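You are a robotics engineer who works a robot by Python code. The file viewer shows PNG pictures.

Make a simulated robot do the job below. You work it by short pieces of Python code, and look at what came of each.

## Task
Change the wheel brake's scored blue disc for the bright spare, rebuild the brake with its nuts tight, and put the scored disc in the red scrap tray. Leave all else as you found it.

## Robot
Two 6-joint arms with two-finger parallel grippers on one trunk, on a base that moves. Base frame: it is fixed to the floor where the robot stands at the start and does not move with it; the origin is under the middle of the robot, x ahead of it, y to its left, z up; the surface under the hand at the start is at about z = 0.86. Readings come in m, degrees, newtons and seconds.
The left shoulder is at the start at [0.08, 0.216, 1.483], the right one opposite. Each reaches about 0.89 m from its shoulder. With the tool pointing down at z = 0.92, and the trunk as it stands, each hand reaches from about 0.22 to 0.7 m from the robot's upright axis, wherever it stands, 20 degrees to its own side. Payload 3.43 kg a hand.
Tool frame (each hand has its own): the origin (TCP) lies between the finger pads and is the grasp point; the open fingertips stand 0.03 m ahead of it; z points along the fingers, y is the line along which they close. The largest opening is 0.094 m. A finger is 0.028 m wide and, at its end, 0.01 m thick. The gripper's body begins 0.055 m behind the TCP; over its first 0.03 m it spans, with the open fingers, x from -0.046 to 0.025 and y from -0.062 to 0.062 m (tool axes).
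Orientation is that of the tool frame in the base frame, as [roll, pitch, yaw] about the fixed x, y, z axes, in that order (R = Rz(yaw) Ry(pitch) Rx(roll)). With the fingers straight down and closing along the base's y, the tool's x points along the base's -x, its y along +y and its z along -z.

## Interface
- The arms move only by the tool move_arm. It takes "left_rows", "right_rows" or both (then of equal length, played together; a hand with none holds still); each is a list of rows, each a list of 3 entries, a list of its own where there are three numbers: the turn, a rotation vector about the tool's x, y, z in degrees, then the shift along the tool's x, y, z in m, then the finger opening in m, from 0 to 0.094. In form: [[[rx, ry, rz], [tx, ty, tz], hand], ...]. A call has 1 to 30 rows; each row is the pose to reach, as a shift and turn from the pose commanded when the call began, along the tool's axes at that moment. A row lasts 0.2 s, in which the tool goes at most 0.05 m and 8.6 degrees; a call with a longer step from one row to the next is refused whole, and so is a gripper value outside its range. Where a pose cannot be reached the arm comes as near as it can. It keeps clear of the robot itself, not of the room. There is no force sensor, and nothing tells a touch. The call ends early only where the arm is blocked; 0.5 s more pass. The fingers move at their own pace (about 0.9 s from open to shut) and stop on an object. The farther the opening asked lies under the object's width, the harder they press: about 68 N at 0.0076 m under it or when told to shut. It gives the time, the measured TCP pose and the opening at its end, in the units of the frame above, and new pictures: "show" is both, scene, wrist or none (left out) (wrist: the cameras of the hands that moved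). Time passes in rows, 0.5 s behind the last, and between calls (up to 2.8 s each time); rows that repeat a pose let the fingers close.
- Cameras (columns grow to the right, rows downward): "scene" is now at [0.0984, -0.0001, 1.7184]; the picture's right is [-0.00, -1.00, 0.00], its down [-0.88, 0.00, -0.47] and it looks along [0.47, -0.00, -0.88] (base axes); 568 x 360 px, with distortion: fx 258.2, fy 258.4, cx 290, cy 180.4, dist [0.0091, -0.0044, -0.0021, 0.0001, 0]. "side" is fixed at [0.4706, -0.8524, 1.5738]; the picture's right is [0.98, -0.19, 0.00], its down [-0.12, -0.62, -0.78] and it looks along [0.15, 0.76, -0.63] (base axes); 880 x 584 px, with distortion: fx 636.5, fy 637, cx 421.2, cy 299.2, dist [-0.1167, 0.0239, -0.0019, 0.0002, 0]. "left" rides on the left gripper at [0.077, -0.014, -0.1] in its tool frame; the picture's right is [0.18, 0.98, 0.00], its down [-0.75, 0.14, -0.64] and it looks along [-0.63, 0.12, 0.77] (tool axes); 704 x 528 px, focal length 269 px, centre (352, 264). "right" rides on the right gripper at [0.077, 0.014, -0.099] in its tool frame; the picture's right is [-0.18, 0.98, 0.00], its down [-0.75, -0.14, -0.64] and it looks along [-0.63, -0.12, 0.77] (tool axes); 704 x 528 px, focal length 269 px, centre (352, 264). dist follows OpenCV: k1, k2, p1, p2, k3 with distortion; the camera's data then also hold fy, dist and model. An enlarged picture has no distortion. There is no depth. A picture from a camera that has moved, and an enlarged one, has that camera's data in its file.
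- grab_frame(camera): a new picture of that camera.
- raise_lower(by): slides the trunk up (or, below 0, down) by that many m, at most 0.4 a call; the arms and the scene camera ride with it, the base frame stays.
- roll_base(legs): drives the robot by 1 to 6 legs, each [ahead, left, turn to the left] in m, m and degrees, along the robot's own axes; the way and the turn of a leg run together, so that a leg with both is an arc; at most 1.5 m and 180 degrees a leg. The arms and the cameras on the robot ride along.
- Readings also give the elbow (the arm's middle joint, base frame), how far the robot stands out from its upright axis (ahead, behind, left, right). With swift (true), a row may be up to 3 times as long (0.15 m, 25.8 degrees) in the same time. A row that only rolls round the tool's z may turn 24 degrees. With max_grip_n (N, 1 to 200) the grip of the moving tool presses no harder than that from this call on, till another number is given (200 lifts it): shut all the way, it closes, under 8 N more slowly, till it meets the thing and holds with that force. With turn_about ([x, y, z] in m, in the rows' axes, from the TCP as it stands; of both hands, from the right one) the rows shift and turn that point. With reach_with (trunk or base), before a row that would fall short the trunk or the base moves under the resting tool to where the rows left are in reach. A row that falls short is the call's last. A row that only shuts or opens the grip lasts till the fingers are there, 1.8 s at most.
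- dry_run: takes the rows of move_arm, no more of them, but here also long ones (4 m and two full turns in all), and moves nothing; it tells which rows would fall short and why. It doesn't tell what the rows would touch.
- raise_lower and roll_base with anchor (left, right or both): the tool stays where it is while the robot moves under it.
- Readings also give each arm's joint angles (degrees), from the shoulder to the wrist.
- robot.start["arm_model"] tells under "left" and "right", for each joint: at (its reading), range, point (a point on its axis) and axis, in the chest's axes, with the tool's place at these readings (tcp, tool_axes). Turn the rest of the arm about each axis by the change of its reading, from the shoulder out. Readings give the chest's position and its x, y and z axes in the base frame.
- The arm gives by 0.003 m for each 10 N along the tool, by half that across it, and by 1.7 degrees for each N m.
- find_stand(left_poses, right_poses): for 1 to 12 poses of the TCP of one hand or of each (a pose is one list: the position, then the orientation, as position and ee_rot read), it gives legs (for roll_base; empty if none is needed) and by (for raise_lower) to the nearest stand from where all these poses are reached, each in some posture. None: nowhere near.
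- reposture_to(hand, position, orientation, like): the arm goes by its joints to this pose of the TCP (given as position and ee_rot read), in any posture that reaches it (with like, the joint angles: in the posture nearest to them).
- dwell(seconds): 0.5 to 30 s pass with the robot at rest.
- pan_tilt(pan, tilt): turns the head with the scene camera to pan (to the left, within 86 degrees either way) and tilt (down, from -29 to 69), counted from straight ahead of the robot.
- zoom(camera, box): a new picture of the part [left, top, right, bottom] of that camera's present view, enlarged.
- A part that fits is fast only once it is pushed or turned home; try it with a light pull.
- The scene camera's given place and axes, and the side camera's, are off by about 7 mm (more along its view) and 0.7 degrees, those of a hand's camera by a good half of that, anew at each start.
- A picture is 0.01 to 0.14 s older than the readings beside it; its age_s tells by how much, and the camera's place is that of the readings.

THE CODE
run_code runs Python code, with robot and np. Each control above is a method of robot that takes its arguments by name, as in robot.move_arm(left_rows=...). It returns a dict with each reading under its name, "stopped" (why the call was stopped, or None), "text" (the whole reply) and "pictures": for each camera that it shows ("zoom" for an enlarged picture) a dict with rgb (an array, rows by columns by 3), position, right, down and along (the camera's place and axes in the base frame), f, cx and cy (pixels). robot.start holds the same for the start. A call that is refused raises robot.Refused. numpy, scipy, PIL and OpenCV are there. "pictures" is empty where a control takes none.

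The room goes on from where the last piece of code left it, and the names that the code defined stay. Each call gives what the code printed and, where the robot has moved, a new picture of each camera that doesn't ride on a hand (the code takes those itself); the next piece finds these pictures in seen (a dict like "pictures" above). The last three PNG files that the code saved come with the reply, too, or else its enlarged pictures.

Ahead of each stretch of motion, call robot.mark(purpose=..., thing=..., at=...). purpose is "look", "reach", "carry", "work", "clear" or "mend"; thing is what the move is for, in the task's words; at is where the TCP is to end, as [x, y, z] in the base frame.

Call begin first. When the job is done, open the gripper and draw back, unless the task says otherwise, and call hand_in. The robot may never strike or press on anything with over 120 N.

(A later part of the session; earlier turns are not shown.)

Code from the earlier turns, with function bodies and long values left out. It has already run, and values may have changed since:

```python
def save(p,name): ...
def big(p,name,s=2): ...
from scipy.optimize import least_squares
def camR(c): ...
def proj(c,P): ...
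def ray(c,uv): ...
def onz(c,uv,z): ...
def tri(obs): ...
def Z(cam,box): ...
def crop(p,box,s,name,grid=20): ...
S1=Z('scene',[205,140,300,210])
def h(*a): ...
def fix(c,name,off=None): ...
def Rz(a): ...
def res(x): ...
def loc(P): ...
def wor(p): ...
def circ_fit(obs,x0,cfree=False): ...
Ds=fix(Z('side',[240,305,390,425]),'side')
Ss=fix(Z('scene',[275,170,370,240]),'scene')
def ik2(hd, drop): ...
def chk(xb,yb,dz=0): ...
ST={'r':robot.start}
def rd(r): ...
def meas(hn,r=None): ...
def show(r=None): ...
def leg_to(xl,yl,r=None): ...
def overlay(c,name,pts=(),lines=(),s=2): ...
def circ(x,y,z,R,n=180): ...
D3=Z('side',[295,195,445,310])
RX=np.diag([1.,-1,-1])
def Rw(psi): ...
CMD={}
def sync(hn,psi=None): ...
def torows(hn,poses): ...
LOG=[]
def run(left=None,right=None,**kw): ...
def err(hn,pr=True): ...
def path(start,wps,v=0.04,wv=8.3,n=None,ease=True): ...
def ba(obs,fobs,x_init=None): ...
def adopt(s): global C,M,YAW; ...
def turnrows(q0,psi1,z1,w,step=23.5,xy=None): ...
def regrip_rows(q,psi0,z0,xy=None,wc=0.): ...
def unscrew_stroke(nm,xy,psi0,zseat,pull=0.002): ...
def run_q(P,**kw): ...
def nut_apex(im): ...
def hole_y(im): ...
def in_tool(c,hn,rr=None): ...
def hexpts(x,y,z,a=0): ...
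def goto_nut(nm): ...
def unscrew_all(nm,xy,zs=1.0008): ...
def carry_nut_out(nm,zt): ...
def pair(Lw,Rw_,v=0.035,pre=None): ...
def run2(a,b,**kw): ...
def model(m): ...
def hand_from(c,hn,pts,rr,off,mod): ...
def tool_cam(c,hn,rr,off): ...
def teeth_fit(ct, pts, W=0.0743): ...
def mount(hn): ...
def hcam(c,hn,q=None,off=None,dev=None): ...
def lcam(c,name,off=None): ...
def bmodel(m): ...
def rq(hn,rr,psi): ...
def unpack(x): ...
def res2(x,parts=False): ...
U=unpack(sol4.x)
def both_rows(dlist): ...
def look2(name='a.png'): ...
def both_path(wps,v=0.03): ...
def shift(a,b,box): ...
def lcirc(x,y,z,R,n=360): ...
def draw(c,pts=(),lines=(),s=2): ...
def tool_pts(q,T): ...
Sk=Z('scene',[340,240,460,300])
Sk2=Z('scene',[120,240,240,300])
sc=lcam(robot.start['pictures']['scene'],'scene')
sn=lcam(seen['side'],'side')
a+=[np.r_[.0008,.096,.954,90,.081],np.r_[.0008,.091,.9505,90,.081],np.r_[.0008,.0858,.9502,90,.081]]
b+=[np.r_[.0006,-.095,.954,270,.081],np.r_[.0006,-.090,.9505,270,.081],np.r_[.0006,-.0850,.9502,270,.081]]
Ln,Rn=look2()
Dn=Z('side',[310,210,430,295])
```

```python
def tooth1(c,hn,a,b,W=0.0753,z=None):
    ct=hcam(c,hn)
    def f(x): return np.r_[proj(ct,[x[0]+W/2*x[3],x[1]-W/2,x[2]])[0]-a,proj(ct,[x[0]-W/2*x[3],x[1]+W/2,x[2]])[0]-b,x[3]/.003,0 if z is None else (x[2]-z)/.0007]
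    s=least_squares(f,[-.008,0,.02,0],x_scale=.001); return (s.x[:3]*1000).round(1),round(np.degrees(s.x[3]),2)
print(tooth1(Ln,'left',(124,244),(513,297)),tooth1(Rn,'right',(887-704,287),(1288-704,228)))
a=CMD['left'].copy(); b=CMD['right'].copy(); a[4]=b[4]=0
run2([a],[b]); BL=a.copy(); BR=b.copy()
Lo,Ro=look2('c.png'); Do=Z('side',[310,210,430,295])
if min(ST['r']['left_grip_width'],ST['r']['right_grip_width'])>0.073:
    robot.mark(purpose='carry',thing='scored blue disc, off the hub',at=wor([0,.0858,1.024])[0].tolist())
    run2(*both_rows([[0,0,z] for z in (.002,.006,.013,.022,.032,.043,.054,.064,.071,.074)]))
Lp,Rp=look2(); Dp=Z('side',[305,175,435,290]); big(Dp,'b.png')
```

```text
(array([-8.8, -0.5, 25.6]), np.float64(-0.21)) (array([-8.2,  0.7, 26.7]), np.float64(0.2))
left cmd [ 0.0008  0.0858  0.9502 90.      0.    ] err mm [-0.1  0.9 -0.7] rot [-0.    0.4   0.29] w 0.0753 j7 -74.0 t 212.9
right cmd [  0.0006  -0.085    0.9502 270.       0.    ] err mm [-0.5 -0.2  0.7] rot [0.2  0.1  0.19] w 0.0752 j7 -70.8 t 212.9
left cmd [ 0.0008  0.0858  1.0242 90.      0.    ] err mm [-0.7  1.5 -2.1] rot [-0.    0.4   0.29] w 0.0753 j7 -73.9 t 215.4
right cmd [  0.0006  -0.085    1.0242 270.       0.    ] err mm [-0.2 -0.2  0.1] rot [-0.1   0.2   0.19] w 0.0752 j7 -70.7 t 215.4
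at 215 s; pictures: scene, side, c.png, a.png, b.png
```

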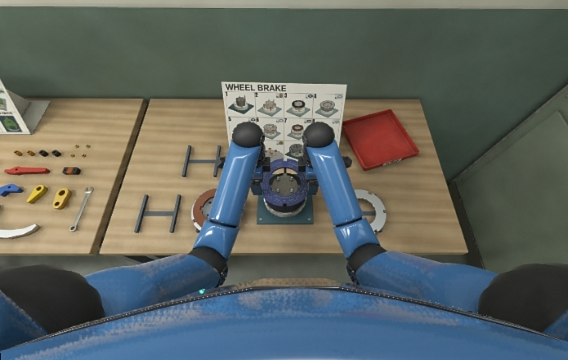

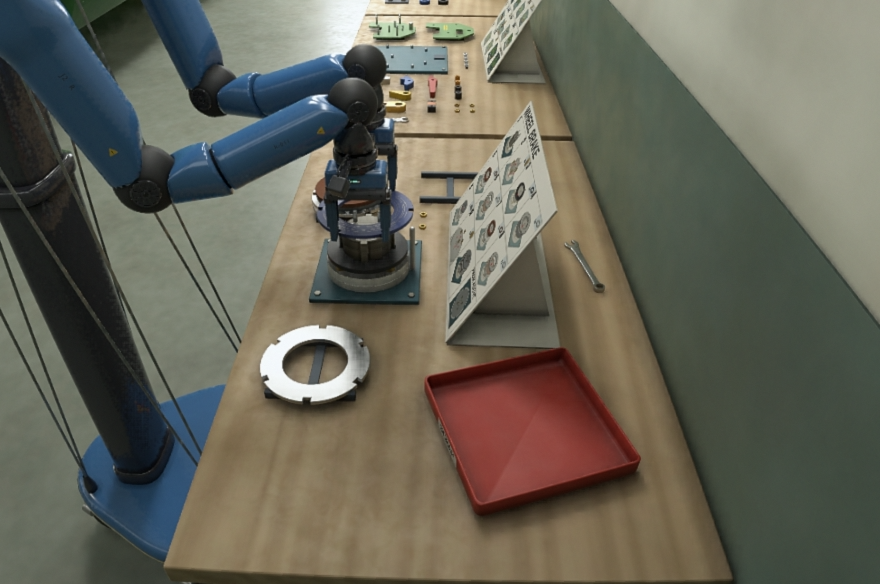

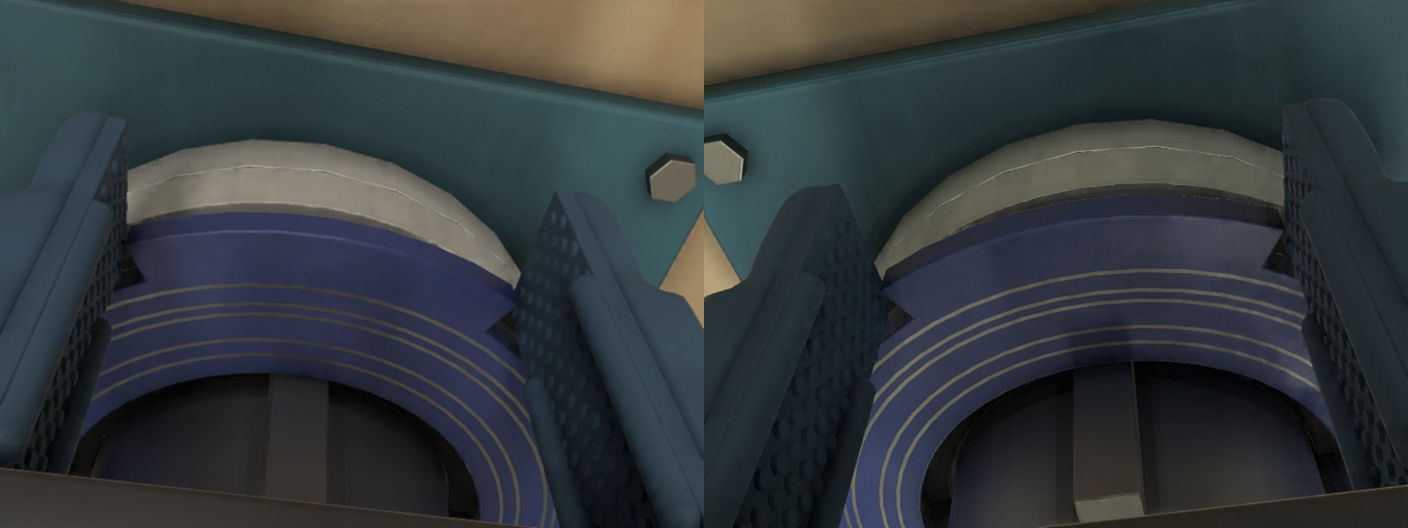

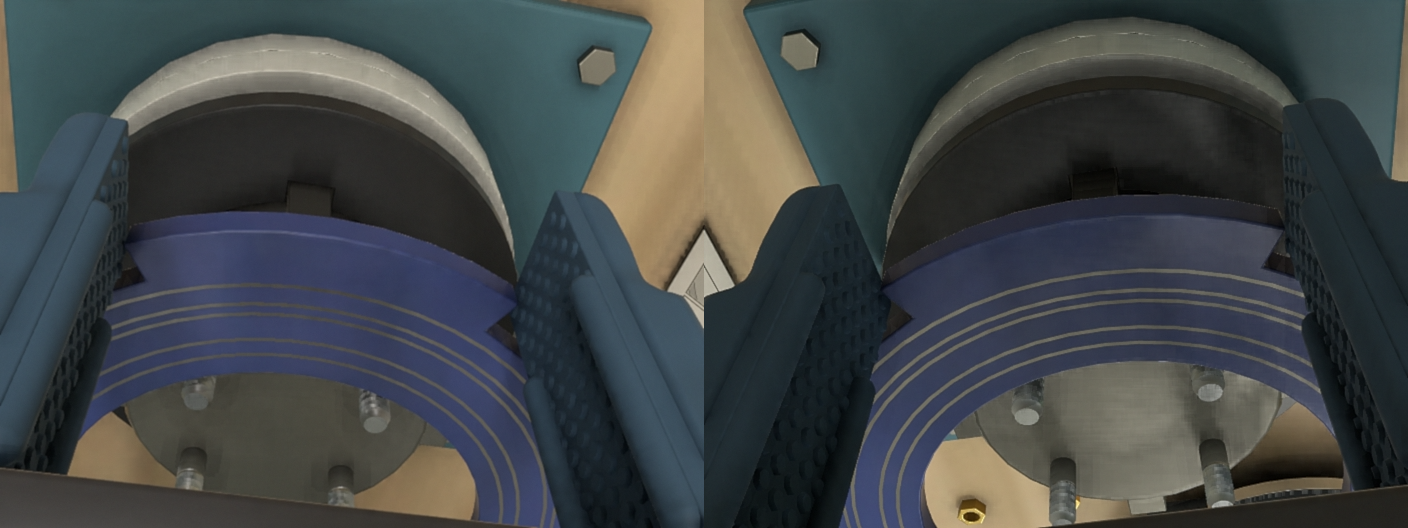

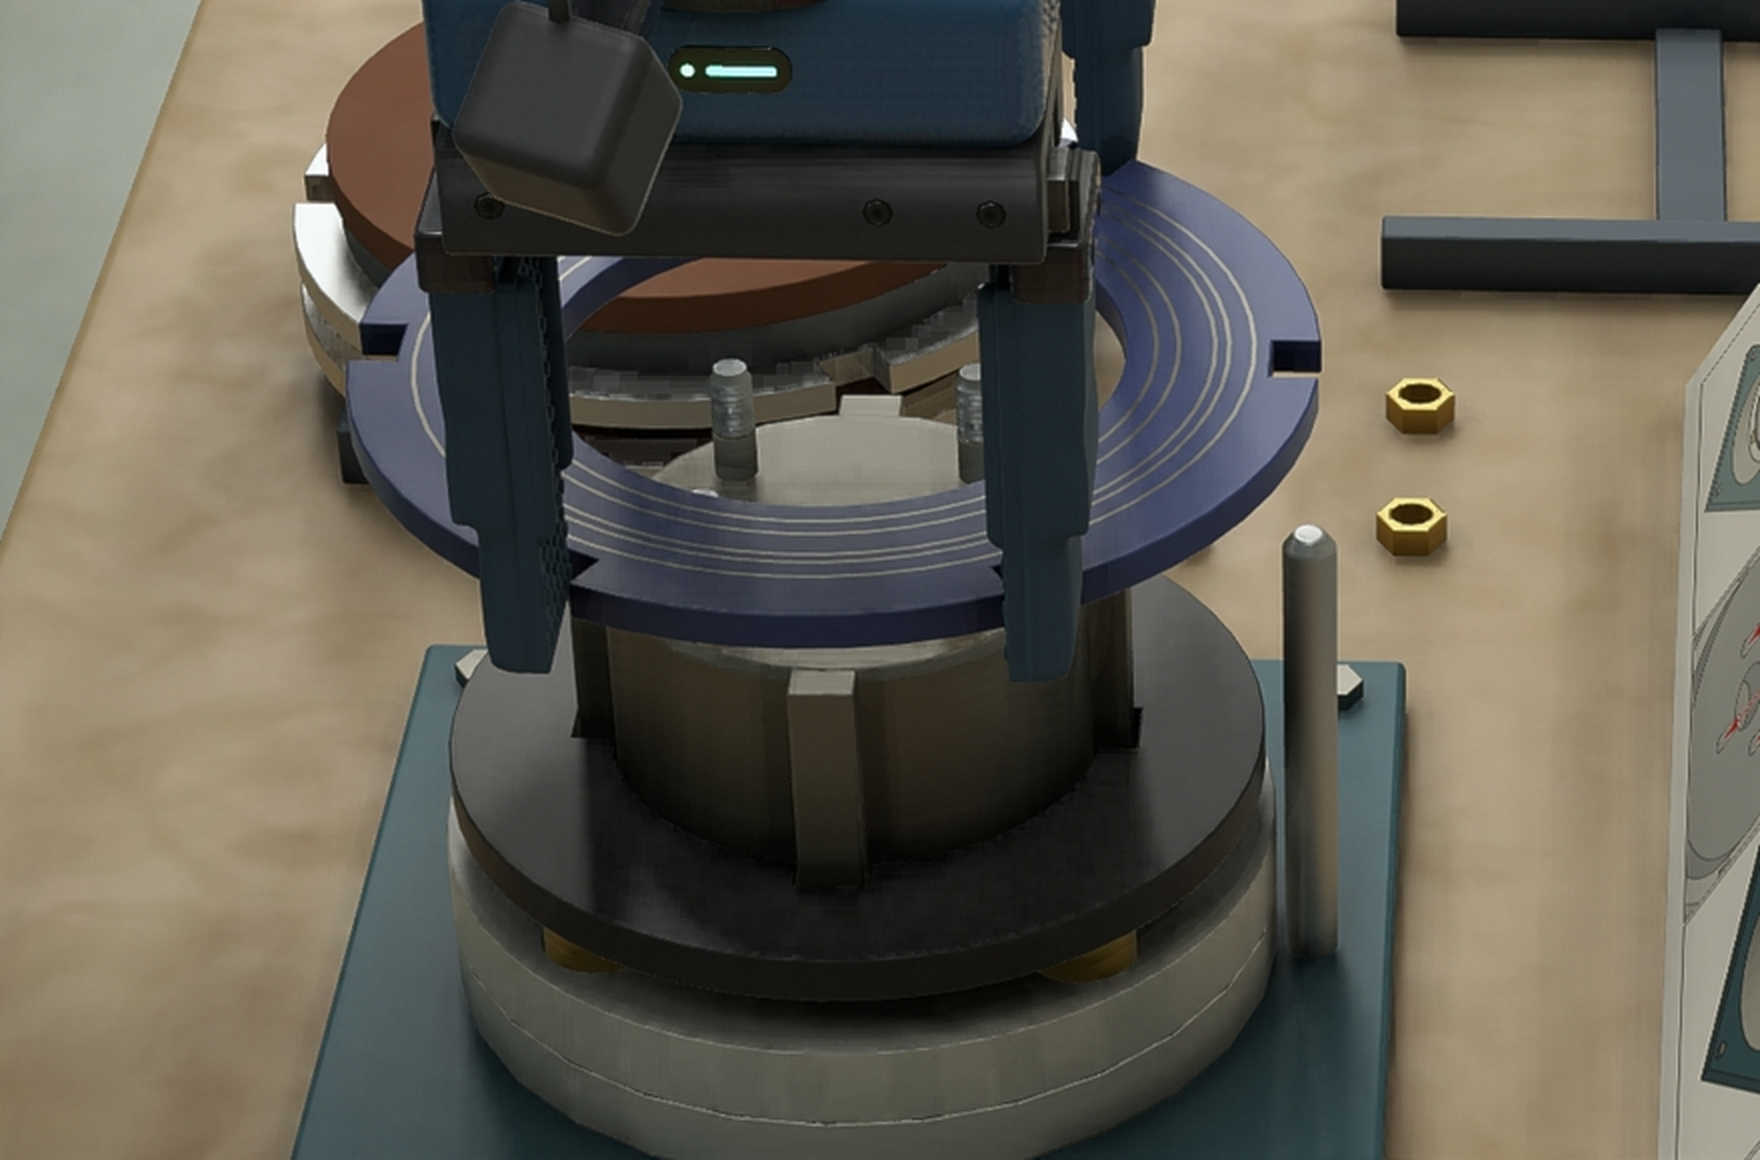

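```python
def base_state(n=8):
    L=[l[1] for l in LOG[-n:]]
    return np.mean([l['robot x, y, heading'] for l in L],0),np.std([l['robot x, y, heading'] for l in L],0)
print(base_state(),base_state(60))
B1=base_state(60)[0]
robot.mark(purpose='carry',thing='scored blue disc, to the free bench beside the tray',at=wor([-.085,-.40,.892])[0].tolist())
r0=ST['r']; r=rd(robot.roll_base(legs=[[0,-0.2,0]])); print(r['text']); show(r0); show()
```

```text
(array([  0.0856,   0.2267, -12.8   ]), array([0., 0., 0.])) (array([  0.0856,   0.2267, -12.8   ]), array([0., 0., 0.]))
time_s: 217.7
left_position: [0.5394, 0.0149, 1.023]
left_ee_rot: [-179.6, 0.0, 77.6]
left_grip_width: 0.0753
left_joint angles: [-15.8, 12.1, 0.0, 97.8, 0.2, -110.1, -73.9]
left_elbow: [0.2655, 0.165, 1.1549]
right_position: [0.5011, -0.1521, 1.0256]
right_ee_rot: [179.9, 0.0, -102.5]
right_grip_width: 0.0752
right_joint angles: [-19.6, 13.4, 0.0, 96.4, -0.1, -109.9, -70.8]
right_elbow: [0.1954, -0.1862, 1.1551]
trunk travel left (down, up): [-0.833, 0.007]
robot x, y, heading: [0.041, 0.026, -12.6]
stands out: [0.54, 0.373, 0.371, 0.333]
chest position: [0.0418, 0.0239, 1.5018]
chest axes: [[0.9752, -0.2213, -0.0009], [0.2213, 0.9752, 0.0019], [0.0005, -0.002, 1.0]]
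head pan, tilt: [-0.2, 62.2]
left loc [0.0001 0.0873 1.0221] psi 90.29 zaxis [-0.007 -0.    -1.   ] w 0.0753 j [-15.8, 12.1, 0.0, 97.8, 0.1, -110.1, -73.9]
right loc [ 0.0004 -0.0852  1.0243] psi 270.19 zaxis [-0.0035 -0.0018 -1.    ] w 0.0752 j [-19.6, 13.3, 0.0, 96.3, -0.1, -109.7, -70.7]
t 215.4 base [0.0856, 0.2267, -12.8] chest [0.0883, 0.2276, 1.5017]
left loc [ 0.0012 -0.1214  1.023 ] psi 90.19 zaxis [-0.007 -0.    -1.   ] w 0.0753 j [-15.8, 12.1, 0.0, 97.8, 0.2, -110.1, -73.9]
right loc [ 0.0003 -0.2927  1.0256] psi 270.09 zaxis [-0.0017 -0.     -1.    ] w 0.0752 j [-19.6, 13.4, 0.0, 96.4, -0.1, -109.9, -70.8]
t 217.7 base [0.041, 0.026, -12.6] chest [0.0418, 0.0239, 1.5018]
at 218 s; pictures: scene, side
```

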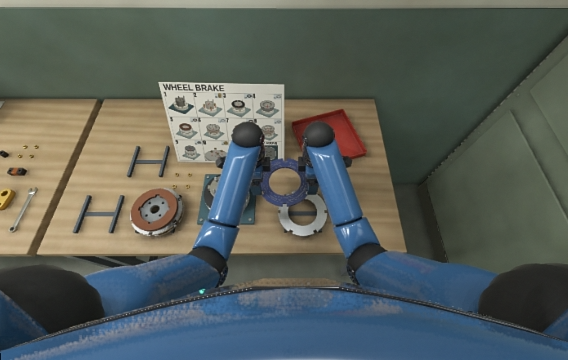

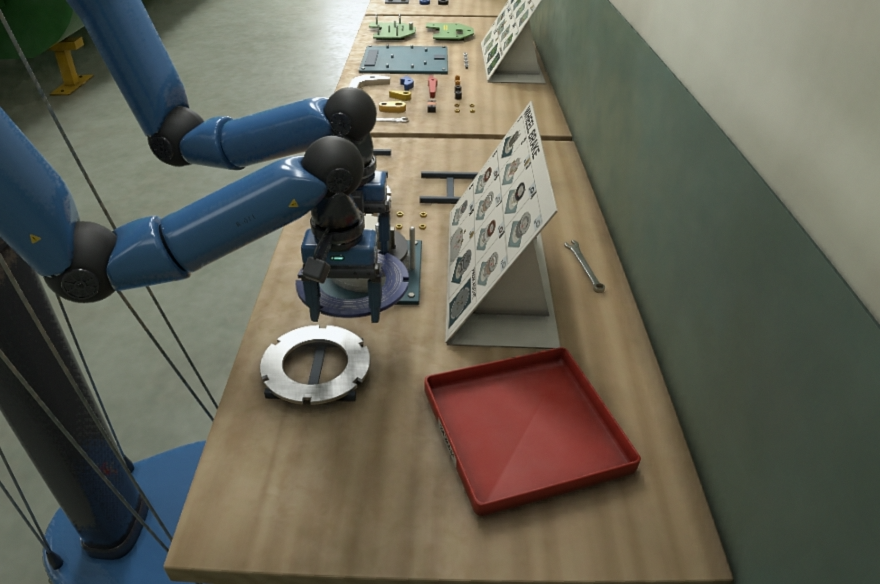

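```python
for hn in('left','right'): CMD[hn]=CMD[hn]+[.0003,-.2062,0,0,0]
dB=np.array([-.086,-.279]); dzB=0.891-CMD['left'][2]
D=both_path([[dB[0]*.3,-.085,-.025],[dB[0]*.8,-.22,-.06],[dB[0],dB[1],-.10],[dB[0],dB[1],dzB+.013]],v=0.03)
D+=[np.r_[dB,dzB+.006],np.r_[dB,dzB+.002],np.r_[dB,dzB]]
a,b=both_rows(D)
print(robot.dry_run(left_rows=torows('left',a),right_rows=torows('right',b))['text'])
run2(a,b); Lq,Rq=look2(); Dq=Z('side',[170,380,400,560]); save(Dq,'b.png')
```

```text
every row is in reach
left cmd [-0.0849 -0.3994  0.891  90.      0.    ] err mm [-2.9  1.7 -0.3] rot [-0.    0.5   0.09] w 0.0753 j7 -38.8 t 221.8
right cmd [ -0.0851  -0.5702   0.891  270.       0.    ] err mm [-3.6 -1.3  1.4] rot [0.3  0.   0.09] w 0.0752 j7 -113.5 t 221.8
at 222 s; pictures: scene, side, a.png, b.png
```

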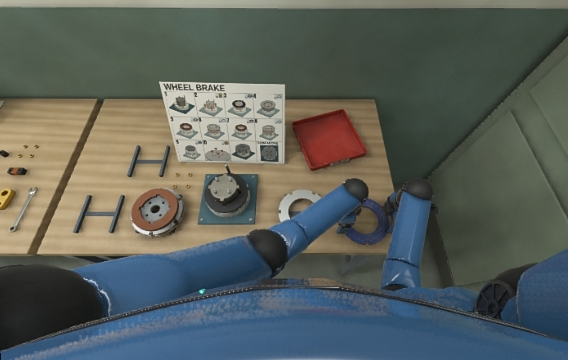

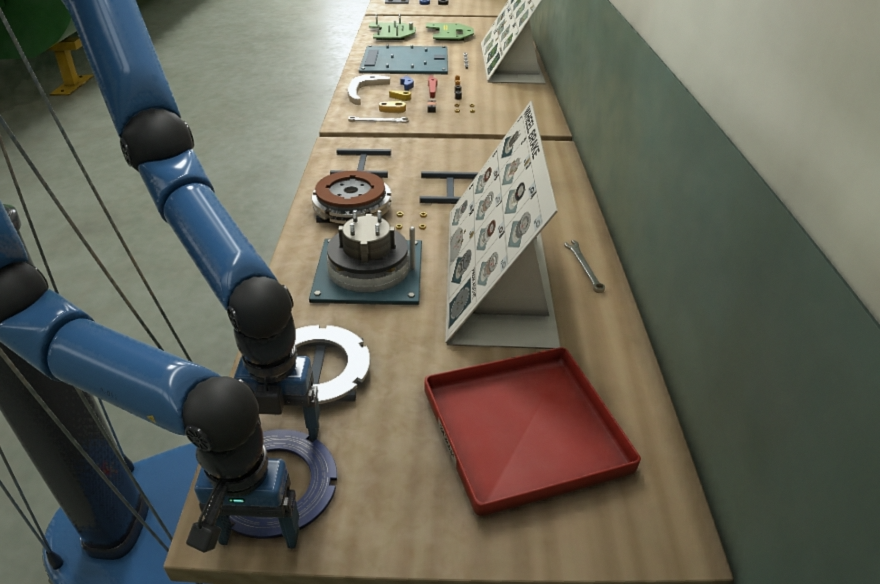

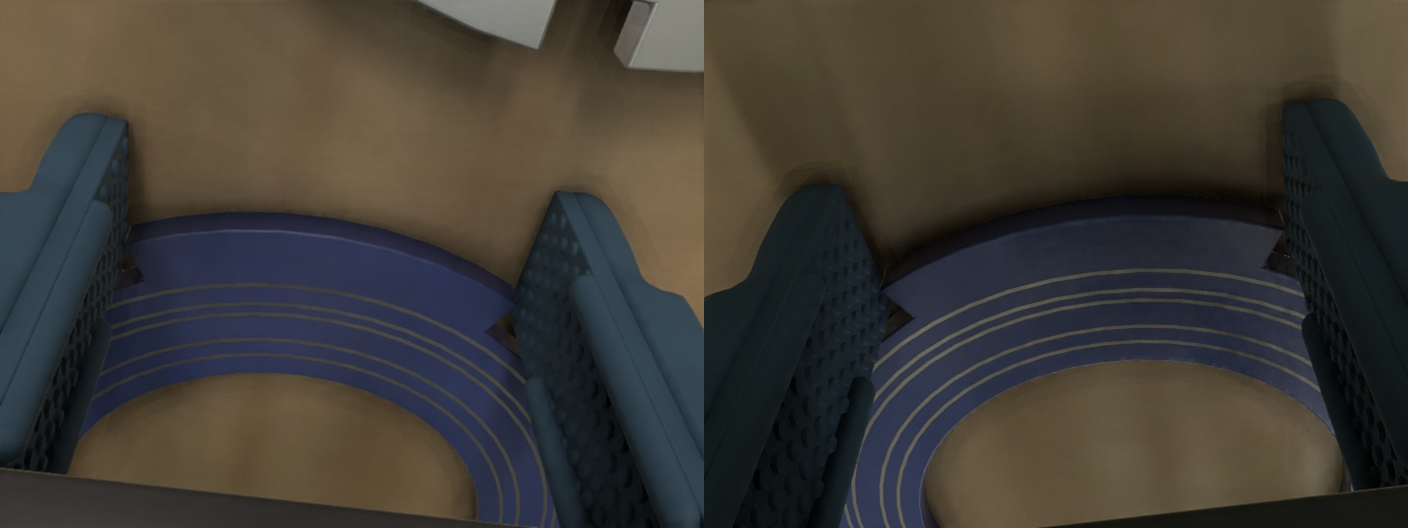

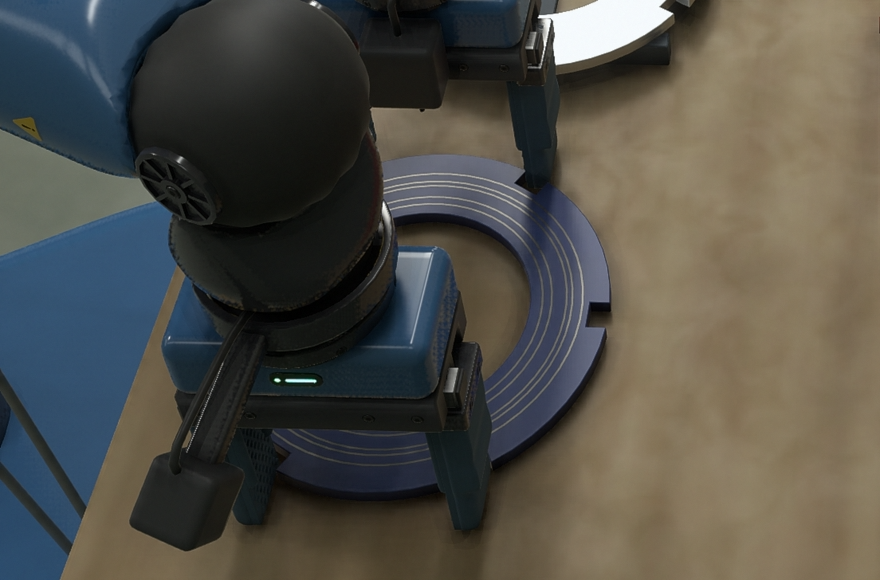

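```python
def raw(c,like):
    c2=dict(c)
    for k in('position','right','down','along'): c2[k]=like[k]
    return c2
ds=lcam(raw(Ds,D3),'side'); ss=lcam(raw(Ss,S1),'scene'); ss['position']=ss['position']+U['sdev'][0]
def rotor_pts(x,y,z,a,R=.0858,hw=3.95):
    return {(k,s):np.array([x+R*np.cos(np.radians(a+60*k+s*hw)),y+R*np.sin(np.radians(a+60*k+s*hw)),z]) for k in range(6) for s in(-1,1)}
od={(1,1):(463,97),(1,-1):(503,97),(4,-1):(378,461),(4,1):(423,462),(5,1):(668,353),(5,-1):(646,379),(3,-1):(185,343),(3,1):(197,369),(2,1):(234,186),(2,-1):(261,163),(0,-1):(690,196),(0,1):(675,175)}
os_={(0,1):h(459,140),(0,-1):h(494,130),(5,1):h(701,169),(5,-1):h(732,193),(4,1):h(816,380),(4,-1):h(812,415),(3,1):h(674,575),(3,-1):h(638,587),(2,1):h(413,537),(2,-1):h(385,511),(1,1):h(313,314),(1,-1):h(320,281)}
def f(x):
    m=rotor_pts(*x[:4],x[4],x[5]); return np.concatenate([proj(ds,m[k])[0]-v for k,v in od.items()]+[proj(ss,m[k])[0]-v for k,v in os_.items()])
s=least_squares(f,[-.059,-.27,.882,30,.0858,4.2],x_scale=[.001,.001,.001,.1,.001,.1]); print(s.x,s.fun.round(1)); SP=s.x.copy()
print('rest bar ends',onz(ss,[h(350,512),h(703,587),h(420,146),h(765,214)],SP[2]-.0065)-[SP[0],SP[1],0])
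print('notch seen by left cam',onz(hcam(Lq,'left',CMD['left']),[(538,48),(629,68)],SP[2]),rotor_pts(*SP)[(4,-1)],rotor_pts(*SP)[(4,1)])
```

```text
[-0.0599 -0.2692  0.8821 29.9263  0.0864  4.4292] [ 1.4 -1.  -1.  -0.2  1.5  1.  -0.5  1.   0.4  0.9 -2.1  0.7  0.4 -0.1  1.1  0.5  0.4 -0.5 -0.2  0.1  0.3 -0.5 -0.9 -2.9  0.3 -0.3  0.4 -0.2  0.4  0.7 -0.2
  0.2 -0.2  0.7 -0.4  1.1  0.6 -0.5 -0.3 -0.6  0.5  0.5 -0.7  0.5  0.   0.3  0.4 -0.5]
rest bar ends [[-0.0713  0.0599  0.8756]
 [-0.0714 -0.059   0.8756]
 [ 0.069   0.0622  0.8756]
 [ 0.0691 -0.0622  0.8756]]
notch seen by left cam [[-0.0652 -0.3553  0.8821]
 [-0.0519 -0.3557  0.8821]] [-0.0667 -0.3552  0.8821] [-0.0534 -0.3553  0.8821]
at 222 s; pictures: none, as the robot has not moved
```

```python
for hn in('left','right'): CMD[hn]=CMD[hn]+[-.0018,0,0,0,0]
BLUE=0.5*(CMD['left'][:2]+CMD['right'][:2])
def gpose(c,ang,rad,z,w,side):
    a=ang if side=='L' else ang+180
    return np.r_[c[0]+rad*np.cos(np.radians(a)),c[1]+rad*np.sin(np.radians(a)),z,a,w]
robot.mark(purpose='clear',thing='scored blue disc',at=wor([-.087,-.395,.93])[0].tolist())
a0=CMD['left'].copy(); b0=CMD['right'].copy(); a0[4]=b0[4]=.081
run2([a0,a0+[0,.003,.004,0,0]],[b0,b0+[0,-.003,.004,0,0]])
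ang=SP[3]+90; zG=.9043
robot.mark(purpose='reach',thing='bright spare disc',at=wor(gpose(SP,ang,.0855,zG,.081,'L')[:3])[0].tolist())
a,b=pair([[-.088,-.392,.925,92,.081],[-.098,-.29,.95,106,.081],gpose(SP,ang,.098,.935,.081,'L'),gpose(SP,ang,.097,.912,.081,'L')],
         [[-.085,-.572,.925,272,.081],[-.05,-.46,.95,286,.081],gpose(SP,ang,.098,.935,.081,'R'),gpose(SP,ang,.097,.912,.081,'R')],v=.035)
a+=[gpose(SP,ang,.094,zG,.081,'L')]; b+=[gpose(SP,ang,.094,zG,.081,'R')]
run2(a,b); Lr,Rr=look2(); Dr=Z('side',[235,300,395,425]); save(Dr,'b.png')
```

```text
left cmd [-0.0867 -0.3964  0.895  90.      0.081 ] err mm [ 1.4 -0.3 -0.5] rot [-0.4   0.4   0.19] w 0.0813 j7 -39.3 t 223.8
right cmd [ -0.0869  -0.5732   0.895  270.       0.081 ] err mm [ 0.2 -0.7  0.5] rot [-0.2   0.1  -0.01] w 0.0813 j7 -113.6 t 223.8
left cmd [ -0.1068  -0.1877   0.9043 119.9263   0.081 ] err mm [ 1.6  0.3 -1.1] rot [-0.29  0.3   0.06] w 0.0813 j7 -28.6 t 226.5
right cmd [ -0.013   -0.3506   0.9043 299.9263   0.081 ] err mm [ 0.1  0.1 -0.2] rot [-0.29  0.3  -0.04] w 0.0813 j7 -108.0 t 226.5
at 226 s; pictures: scene, side, a.png, b.png
```

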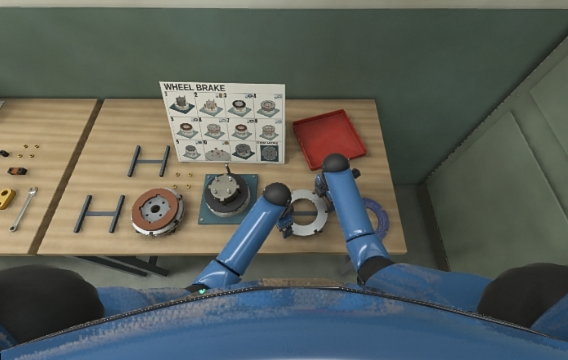

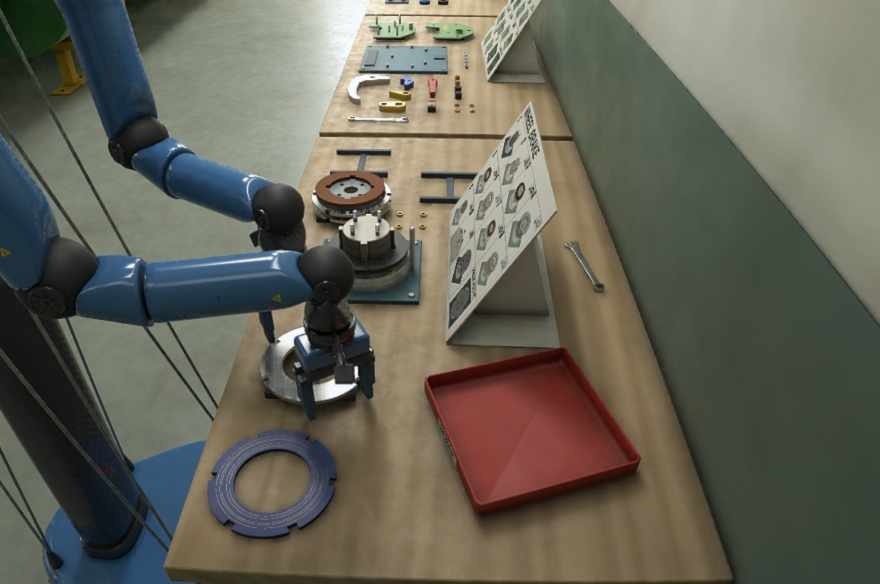

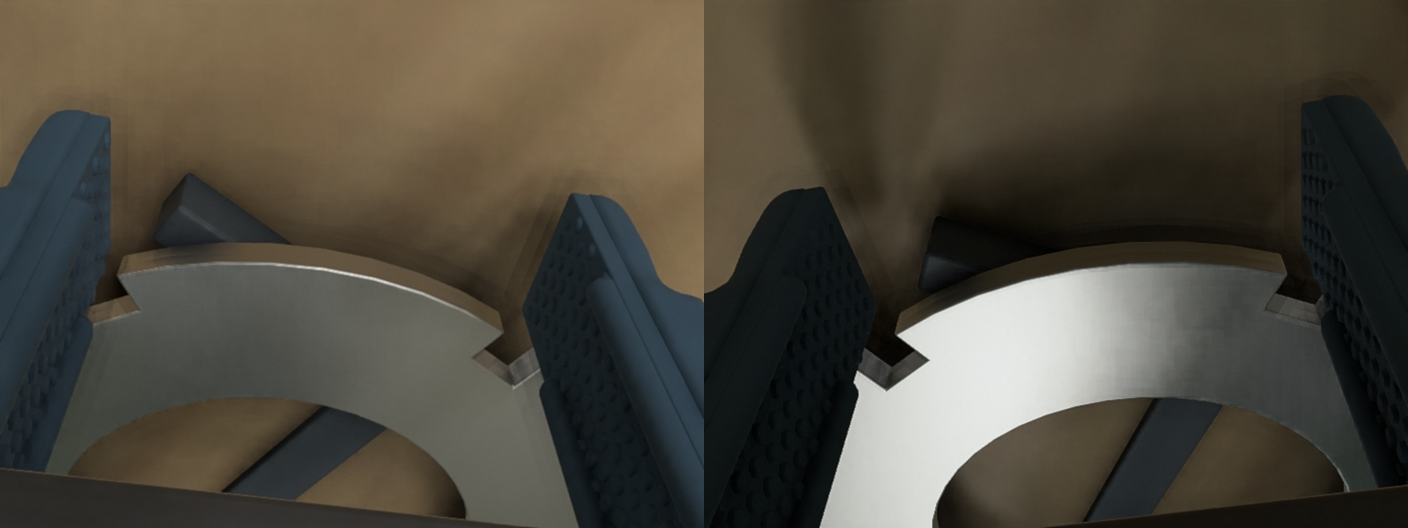

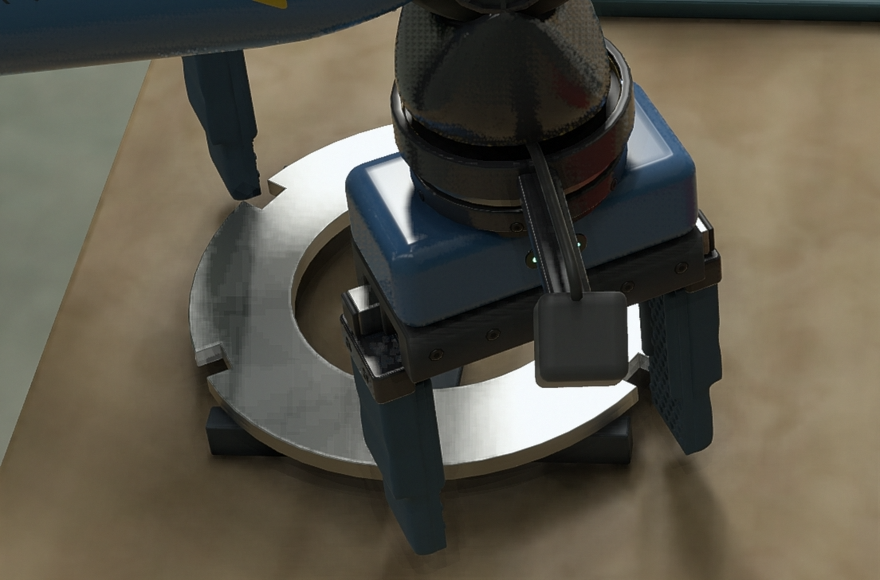

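```python
tl=tooth1(Lr,'left',(118,275),(503,333),z=.0222); tr=tooth1(Rr,'right',(896-704,333),(1286-704,274),z=.0222); print(tl,tr,tooth1(Lr,'left',(118,275),(503,333)),tooth1(Rr,'right',(896-704,333),(1286-704,274)))
def inq(q,t,target_x=-.008):
    Q=Rz(q[3])@RX; q=q.copy(); q[:3]+=Q@np.array([t[0]/1000-target_x,t[1]/1000,0]); return q
ga=inq(CMD['left'],tl[0]); gb=inq(CMD['right'],tr[0]); print(ga,gb,np.linalg.norm(ga[:2]-gb[:2]),np.degrees(np.arctan2(*(ga[:2]-gb[:2])[::-1])),0.5*(ga+gb))
```

```text
(array([-14.7,  -1. ,  22.4]), np.float64(0.21)) (array([-16.6,  -0.2,  23.7]), np.float64(-0.06)) (array([-14.7,  -1. ,  22.5]), np.float64(0.21)) (array([-17. ,  -0.3,  24.2]), np.float64(-0.05))
[ -0.1044  -0.194    0.9043 119.9263   0.081 ] [ -0.0172  -0.3431   0.9043 299.9263   0.081 ] 0.1727041690290075 120.32436501856014 [ -0.0608  -0.2685   0.9043 209.9263   0.081 ]
at 226 s; pictures: none, as the robot has not moved
```

```python
ga[2]=gb[2]=.9043
ca=ga.copy(); cb=gb.copy(); ca[4]=cb[4]=0
run2([0.5*(CMD['left']+ga),ga,ga,ca],[0.5*(CMD['right']+gb),gb,gb,cb]); Ls,Rs=look2('c.png')
def rigid(wps,v=0.03,wv=6):
    "wps: [dx,dy,dz,dpsi] of the held disc about the midpoint of the hands"
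    P=path(np.zeros(5),[np.r_[w,0] for w in wps],v=v,wv=wv); return rigid_rows([p[:4] for p in P])
def rigid_rows(D):
    m=0.5*(CMD['left'][:3]+CMD['right'][:3]); out=[]
    for hn in('left','right'):
        q=CMD[hn]; out.append([np.r_[m+np.array(d[:3])+Rz(d[3])@(q[:3]-m),q[3]+d[3],q[4]] for d in D])
    return out
print(ST['r']['left_grip_width'],ST['r']['right_grip_width'])
```

```text
left cmd [ -0.1044  -0.194    0.9043 119.9263   0.    ] err mm [ 2.4 -0.2 -1.5] rot [-0.2   0.35  0.16] w 0.0752 j7 -27.7 t 228.2
right cmd [ -0.0172  -0.3431   0.9043 299.9263   0.    ] err mm [ 1.4 -1.3  0.8] rot [-0.27  0.07  0.26] w 0.0753 j7 -107.1 t 228.2
0.0752 0.0753
at 228 s; pictures: scene, side, c.png
```

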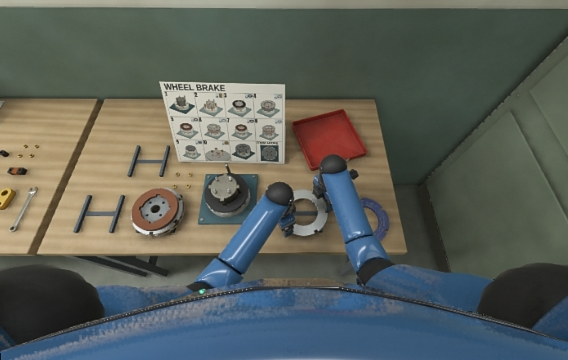

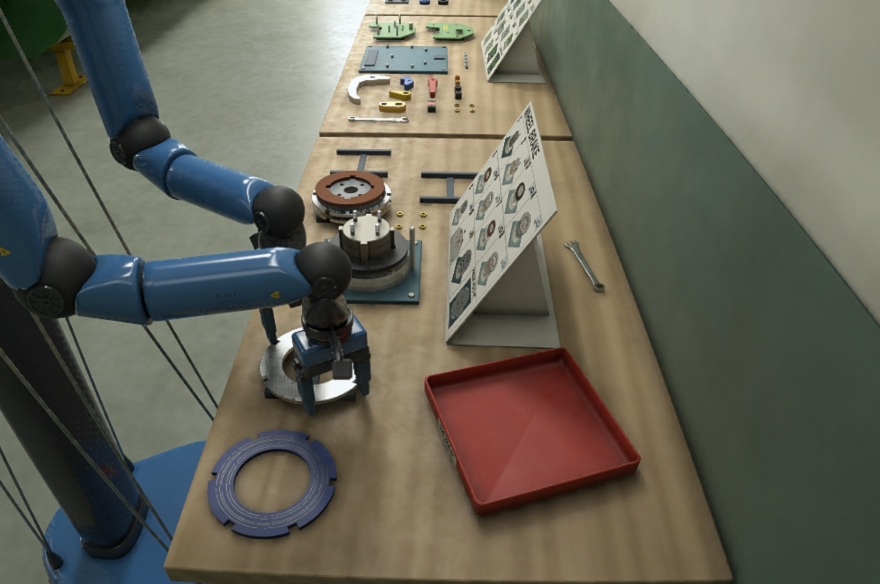

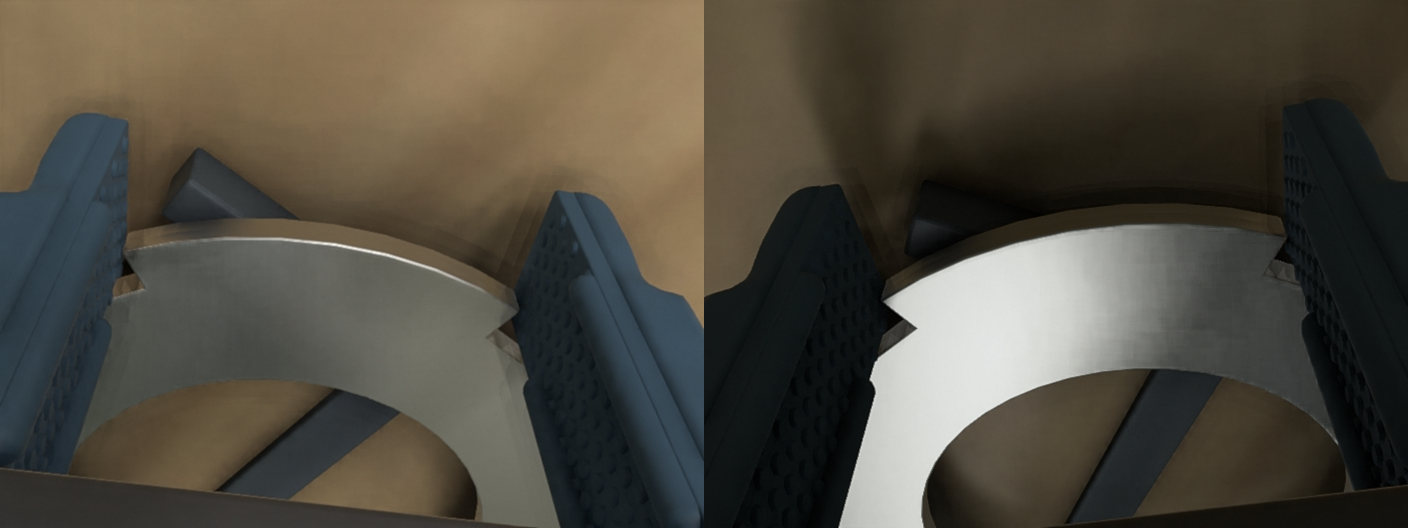

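```python
robot.mark(purpose='carry',thing='bright spare disc, onto the hub',at=wor([0,.0855,.9475])[0].tolist())
m=0.5*(CMD['left']+CMD['right']); d=np.r_[np.array([-0.0005,-.206])-m[:2],1.0215-m[2],90-CMD['left'][3]]
a,b=rigid([[0,0,.012,0],[d[0]*.2,d[1]*.2,.06,d[3]*.3],d],v=.025)
a=[CMD['left']+[0,0,.003,0,0]]+a; b=[CMD['right']+[0,0,.003,0,0]]+b
run2(a,b); r0=ST['r']
r=rd(robot.roll_base(legs=[[0,0.203,0]])); show(r0); show()
Lt,Rt=look2(); Dt=Z('side',[305,175,435,290]); big(Dt,'b.png')
```

```text
left cmd [-0.0011 -0.1197  1.0215 90.      0.    ] err mm [0.7 0.2 0.2] rot [-0.    0.1   0.29] w 0.0752 j7 -73.8 t 230.5
right cmd [  0.0001  -0.2924   1.0215 270.       0.    ] err mm [ 0.7 -1.1  1.2] rot [-0.1   0.1   0.29] w 0.0753 j7 -71.2 t 230.5
left loc [-0.0004 -0.1194  1.0217] psi 90.29 zaxis [-0.0017 -0.     -1.    ] w 0.0752 j [-15.8, 11.8, 0.0, 98.0, 0.1, -109.8, -73.8]
right loc [ 0.0008 -0.2934  1.0227] psi 270.29 zaxis [-0.0017 -0.0018 -1.    ] w 0.0753 j [-19.3, 13.4, 0.0, 96.0, 0.0, -109.6, -71.2]
t 230.5 base [0.0411, 0.0264, -12.6] chest [0.0424, 0.0271, 1.501]
left loc [0.0002 0.0818 1.0221] psi 90.19 zaxis [-0.0018  0.0035 -1.    ] w 0.0752 j [-15.9, 11.9, 0.0, 97.9, 0.0, -109.8, -73.7]
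right loc [ 0.001  -0.092   1.0224] psi 270.29 zaxis [-0.0018  0.0035 -1.    ] w 0.0753 j [-19.3, 13.4, 0.0, 96.0, 0.0, -109.5, -71.3]
t 232.5 base [0.0853, 0.2241, -12.8] chest [0.0875, 0.2222, 1.5004]
at 232 s; pictures: scene, side, a.png, b.png
```

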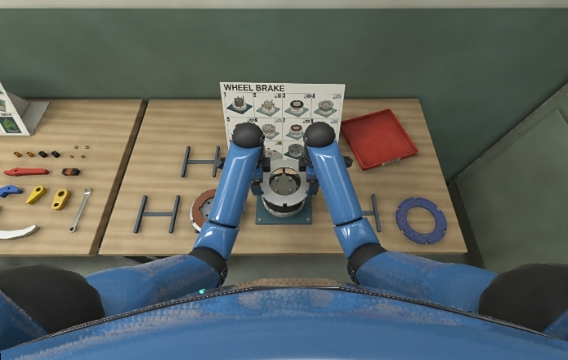

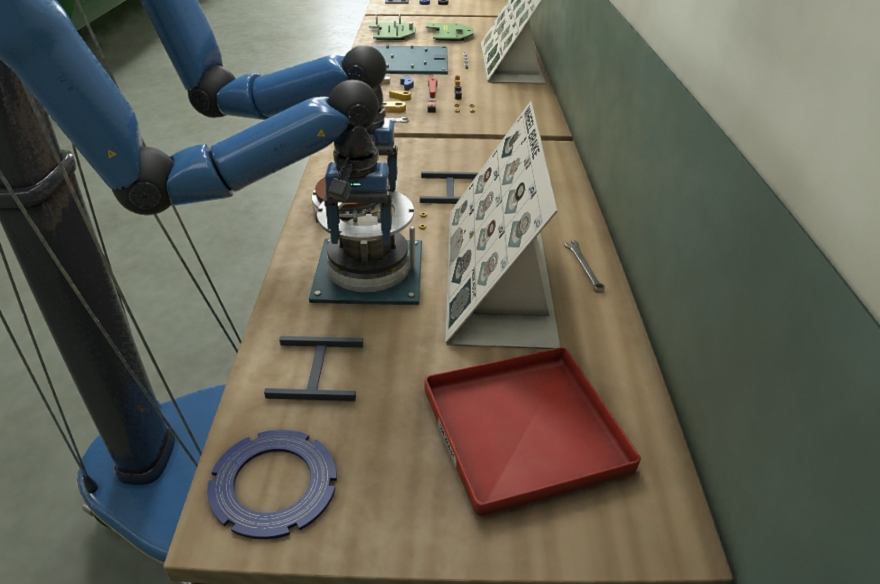

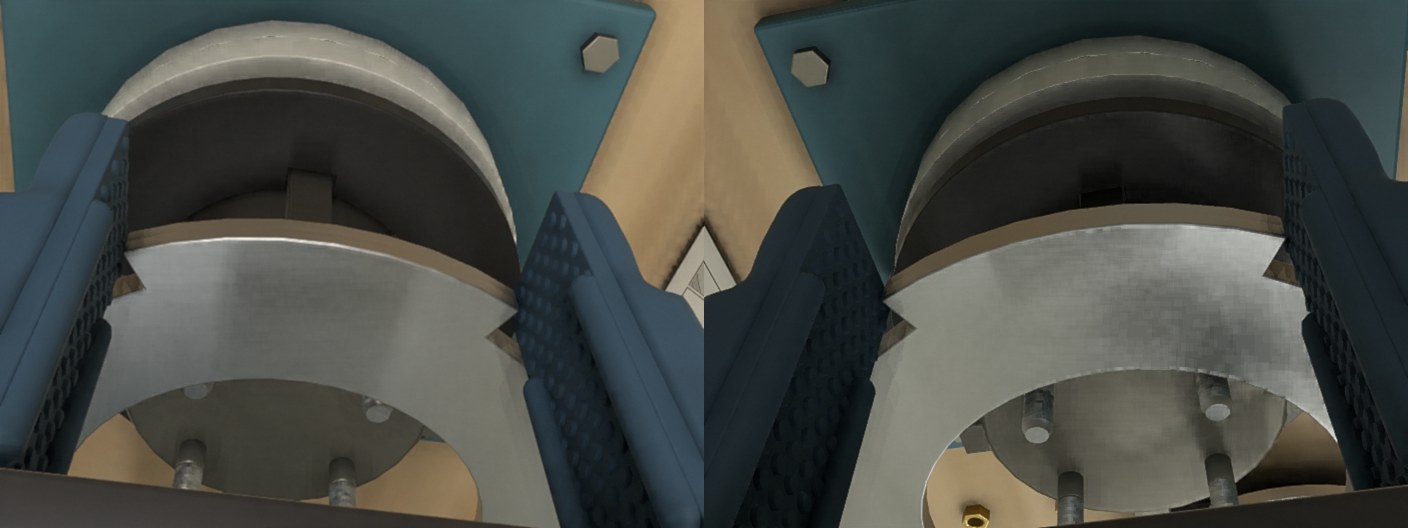

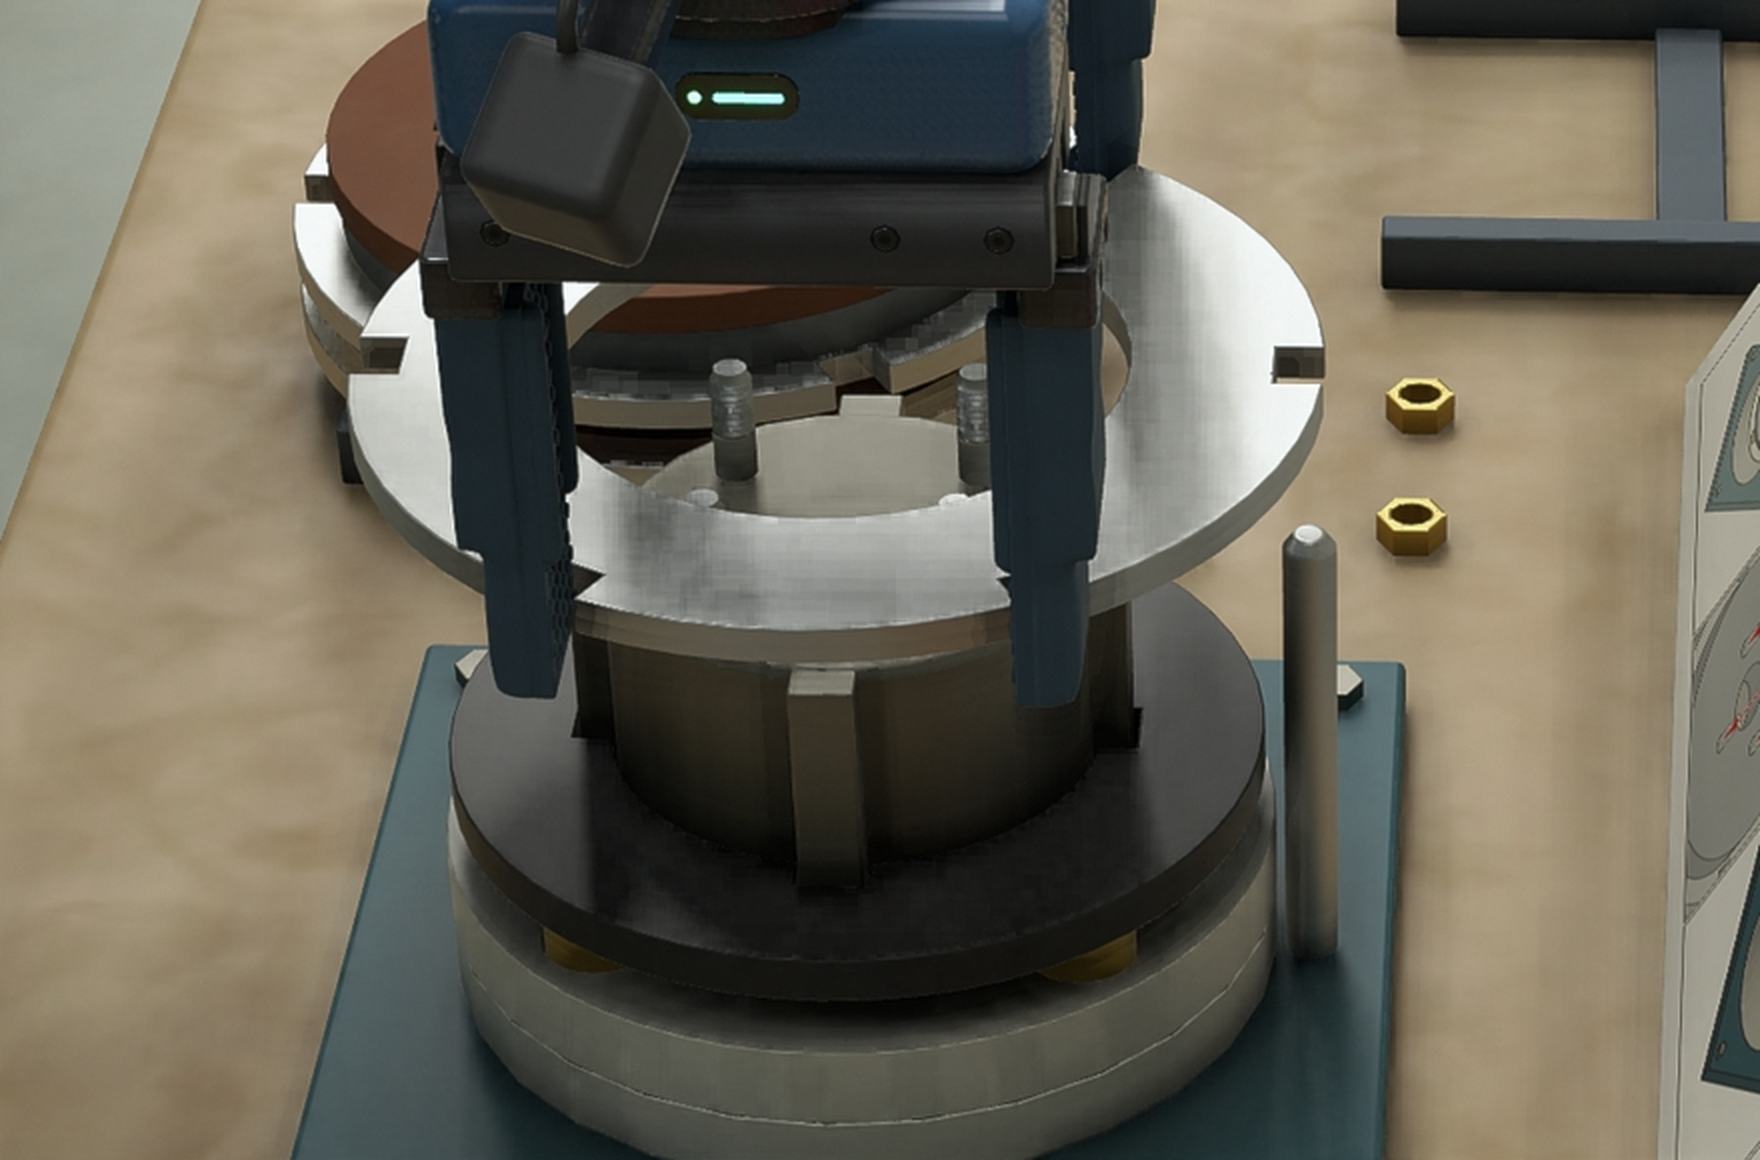

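```python
Lt,Rt=look2(); Dt=Z('side',[305,175,435,290]); St=Z('scene',[238,150,333,218]); big(St,'b.png')
print([shift(Lp,Lt,(575,42,620,90)),shift(Rp,Rt,(72,28,120,75)),shift(Dp,Dt,(425,92,510,120))])
big(Lt,'c.png')
```

```text
[array([  3.32, -12.84,   0.98]), array([ 9.98, 17.29,  0.98]), array([ 3.84, 13.03,  0.98])]
at 232 s; pictures: a.png, b.png, c.png
```

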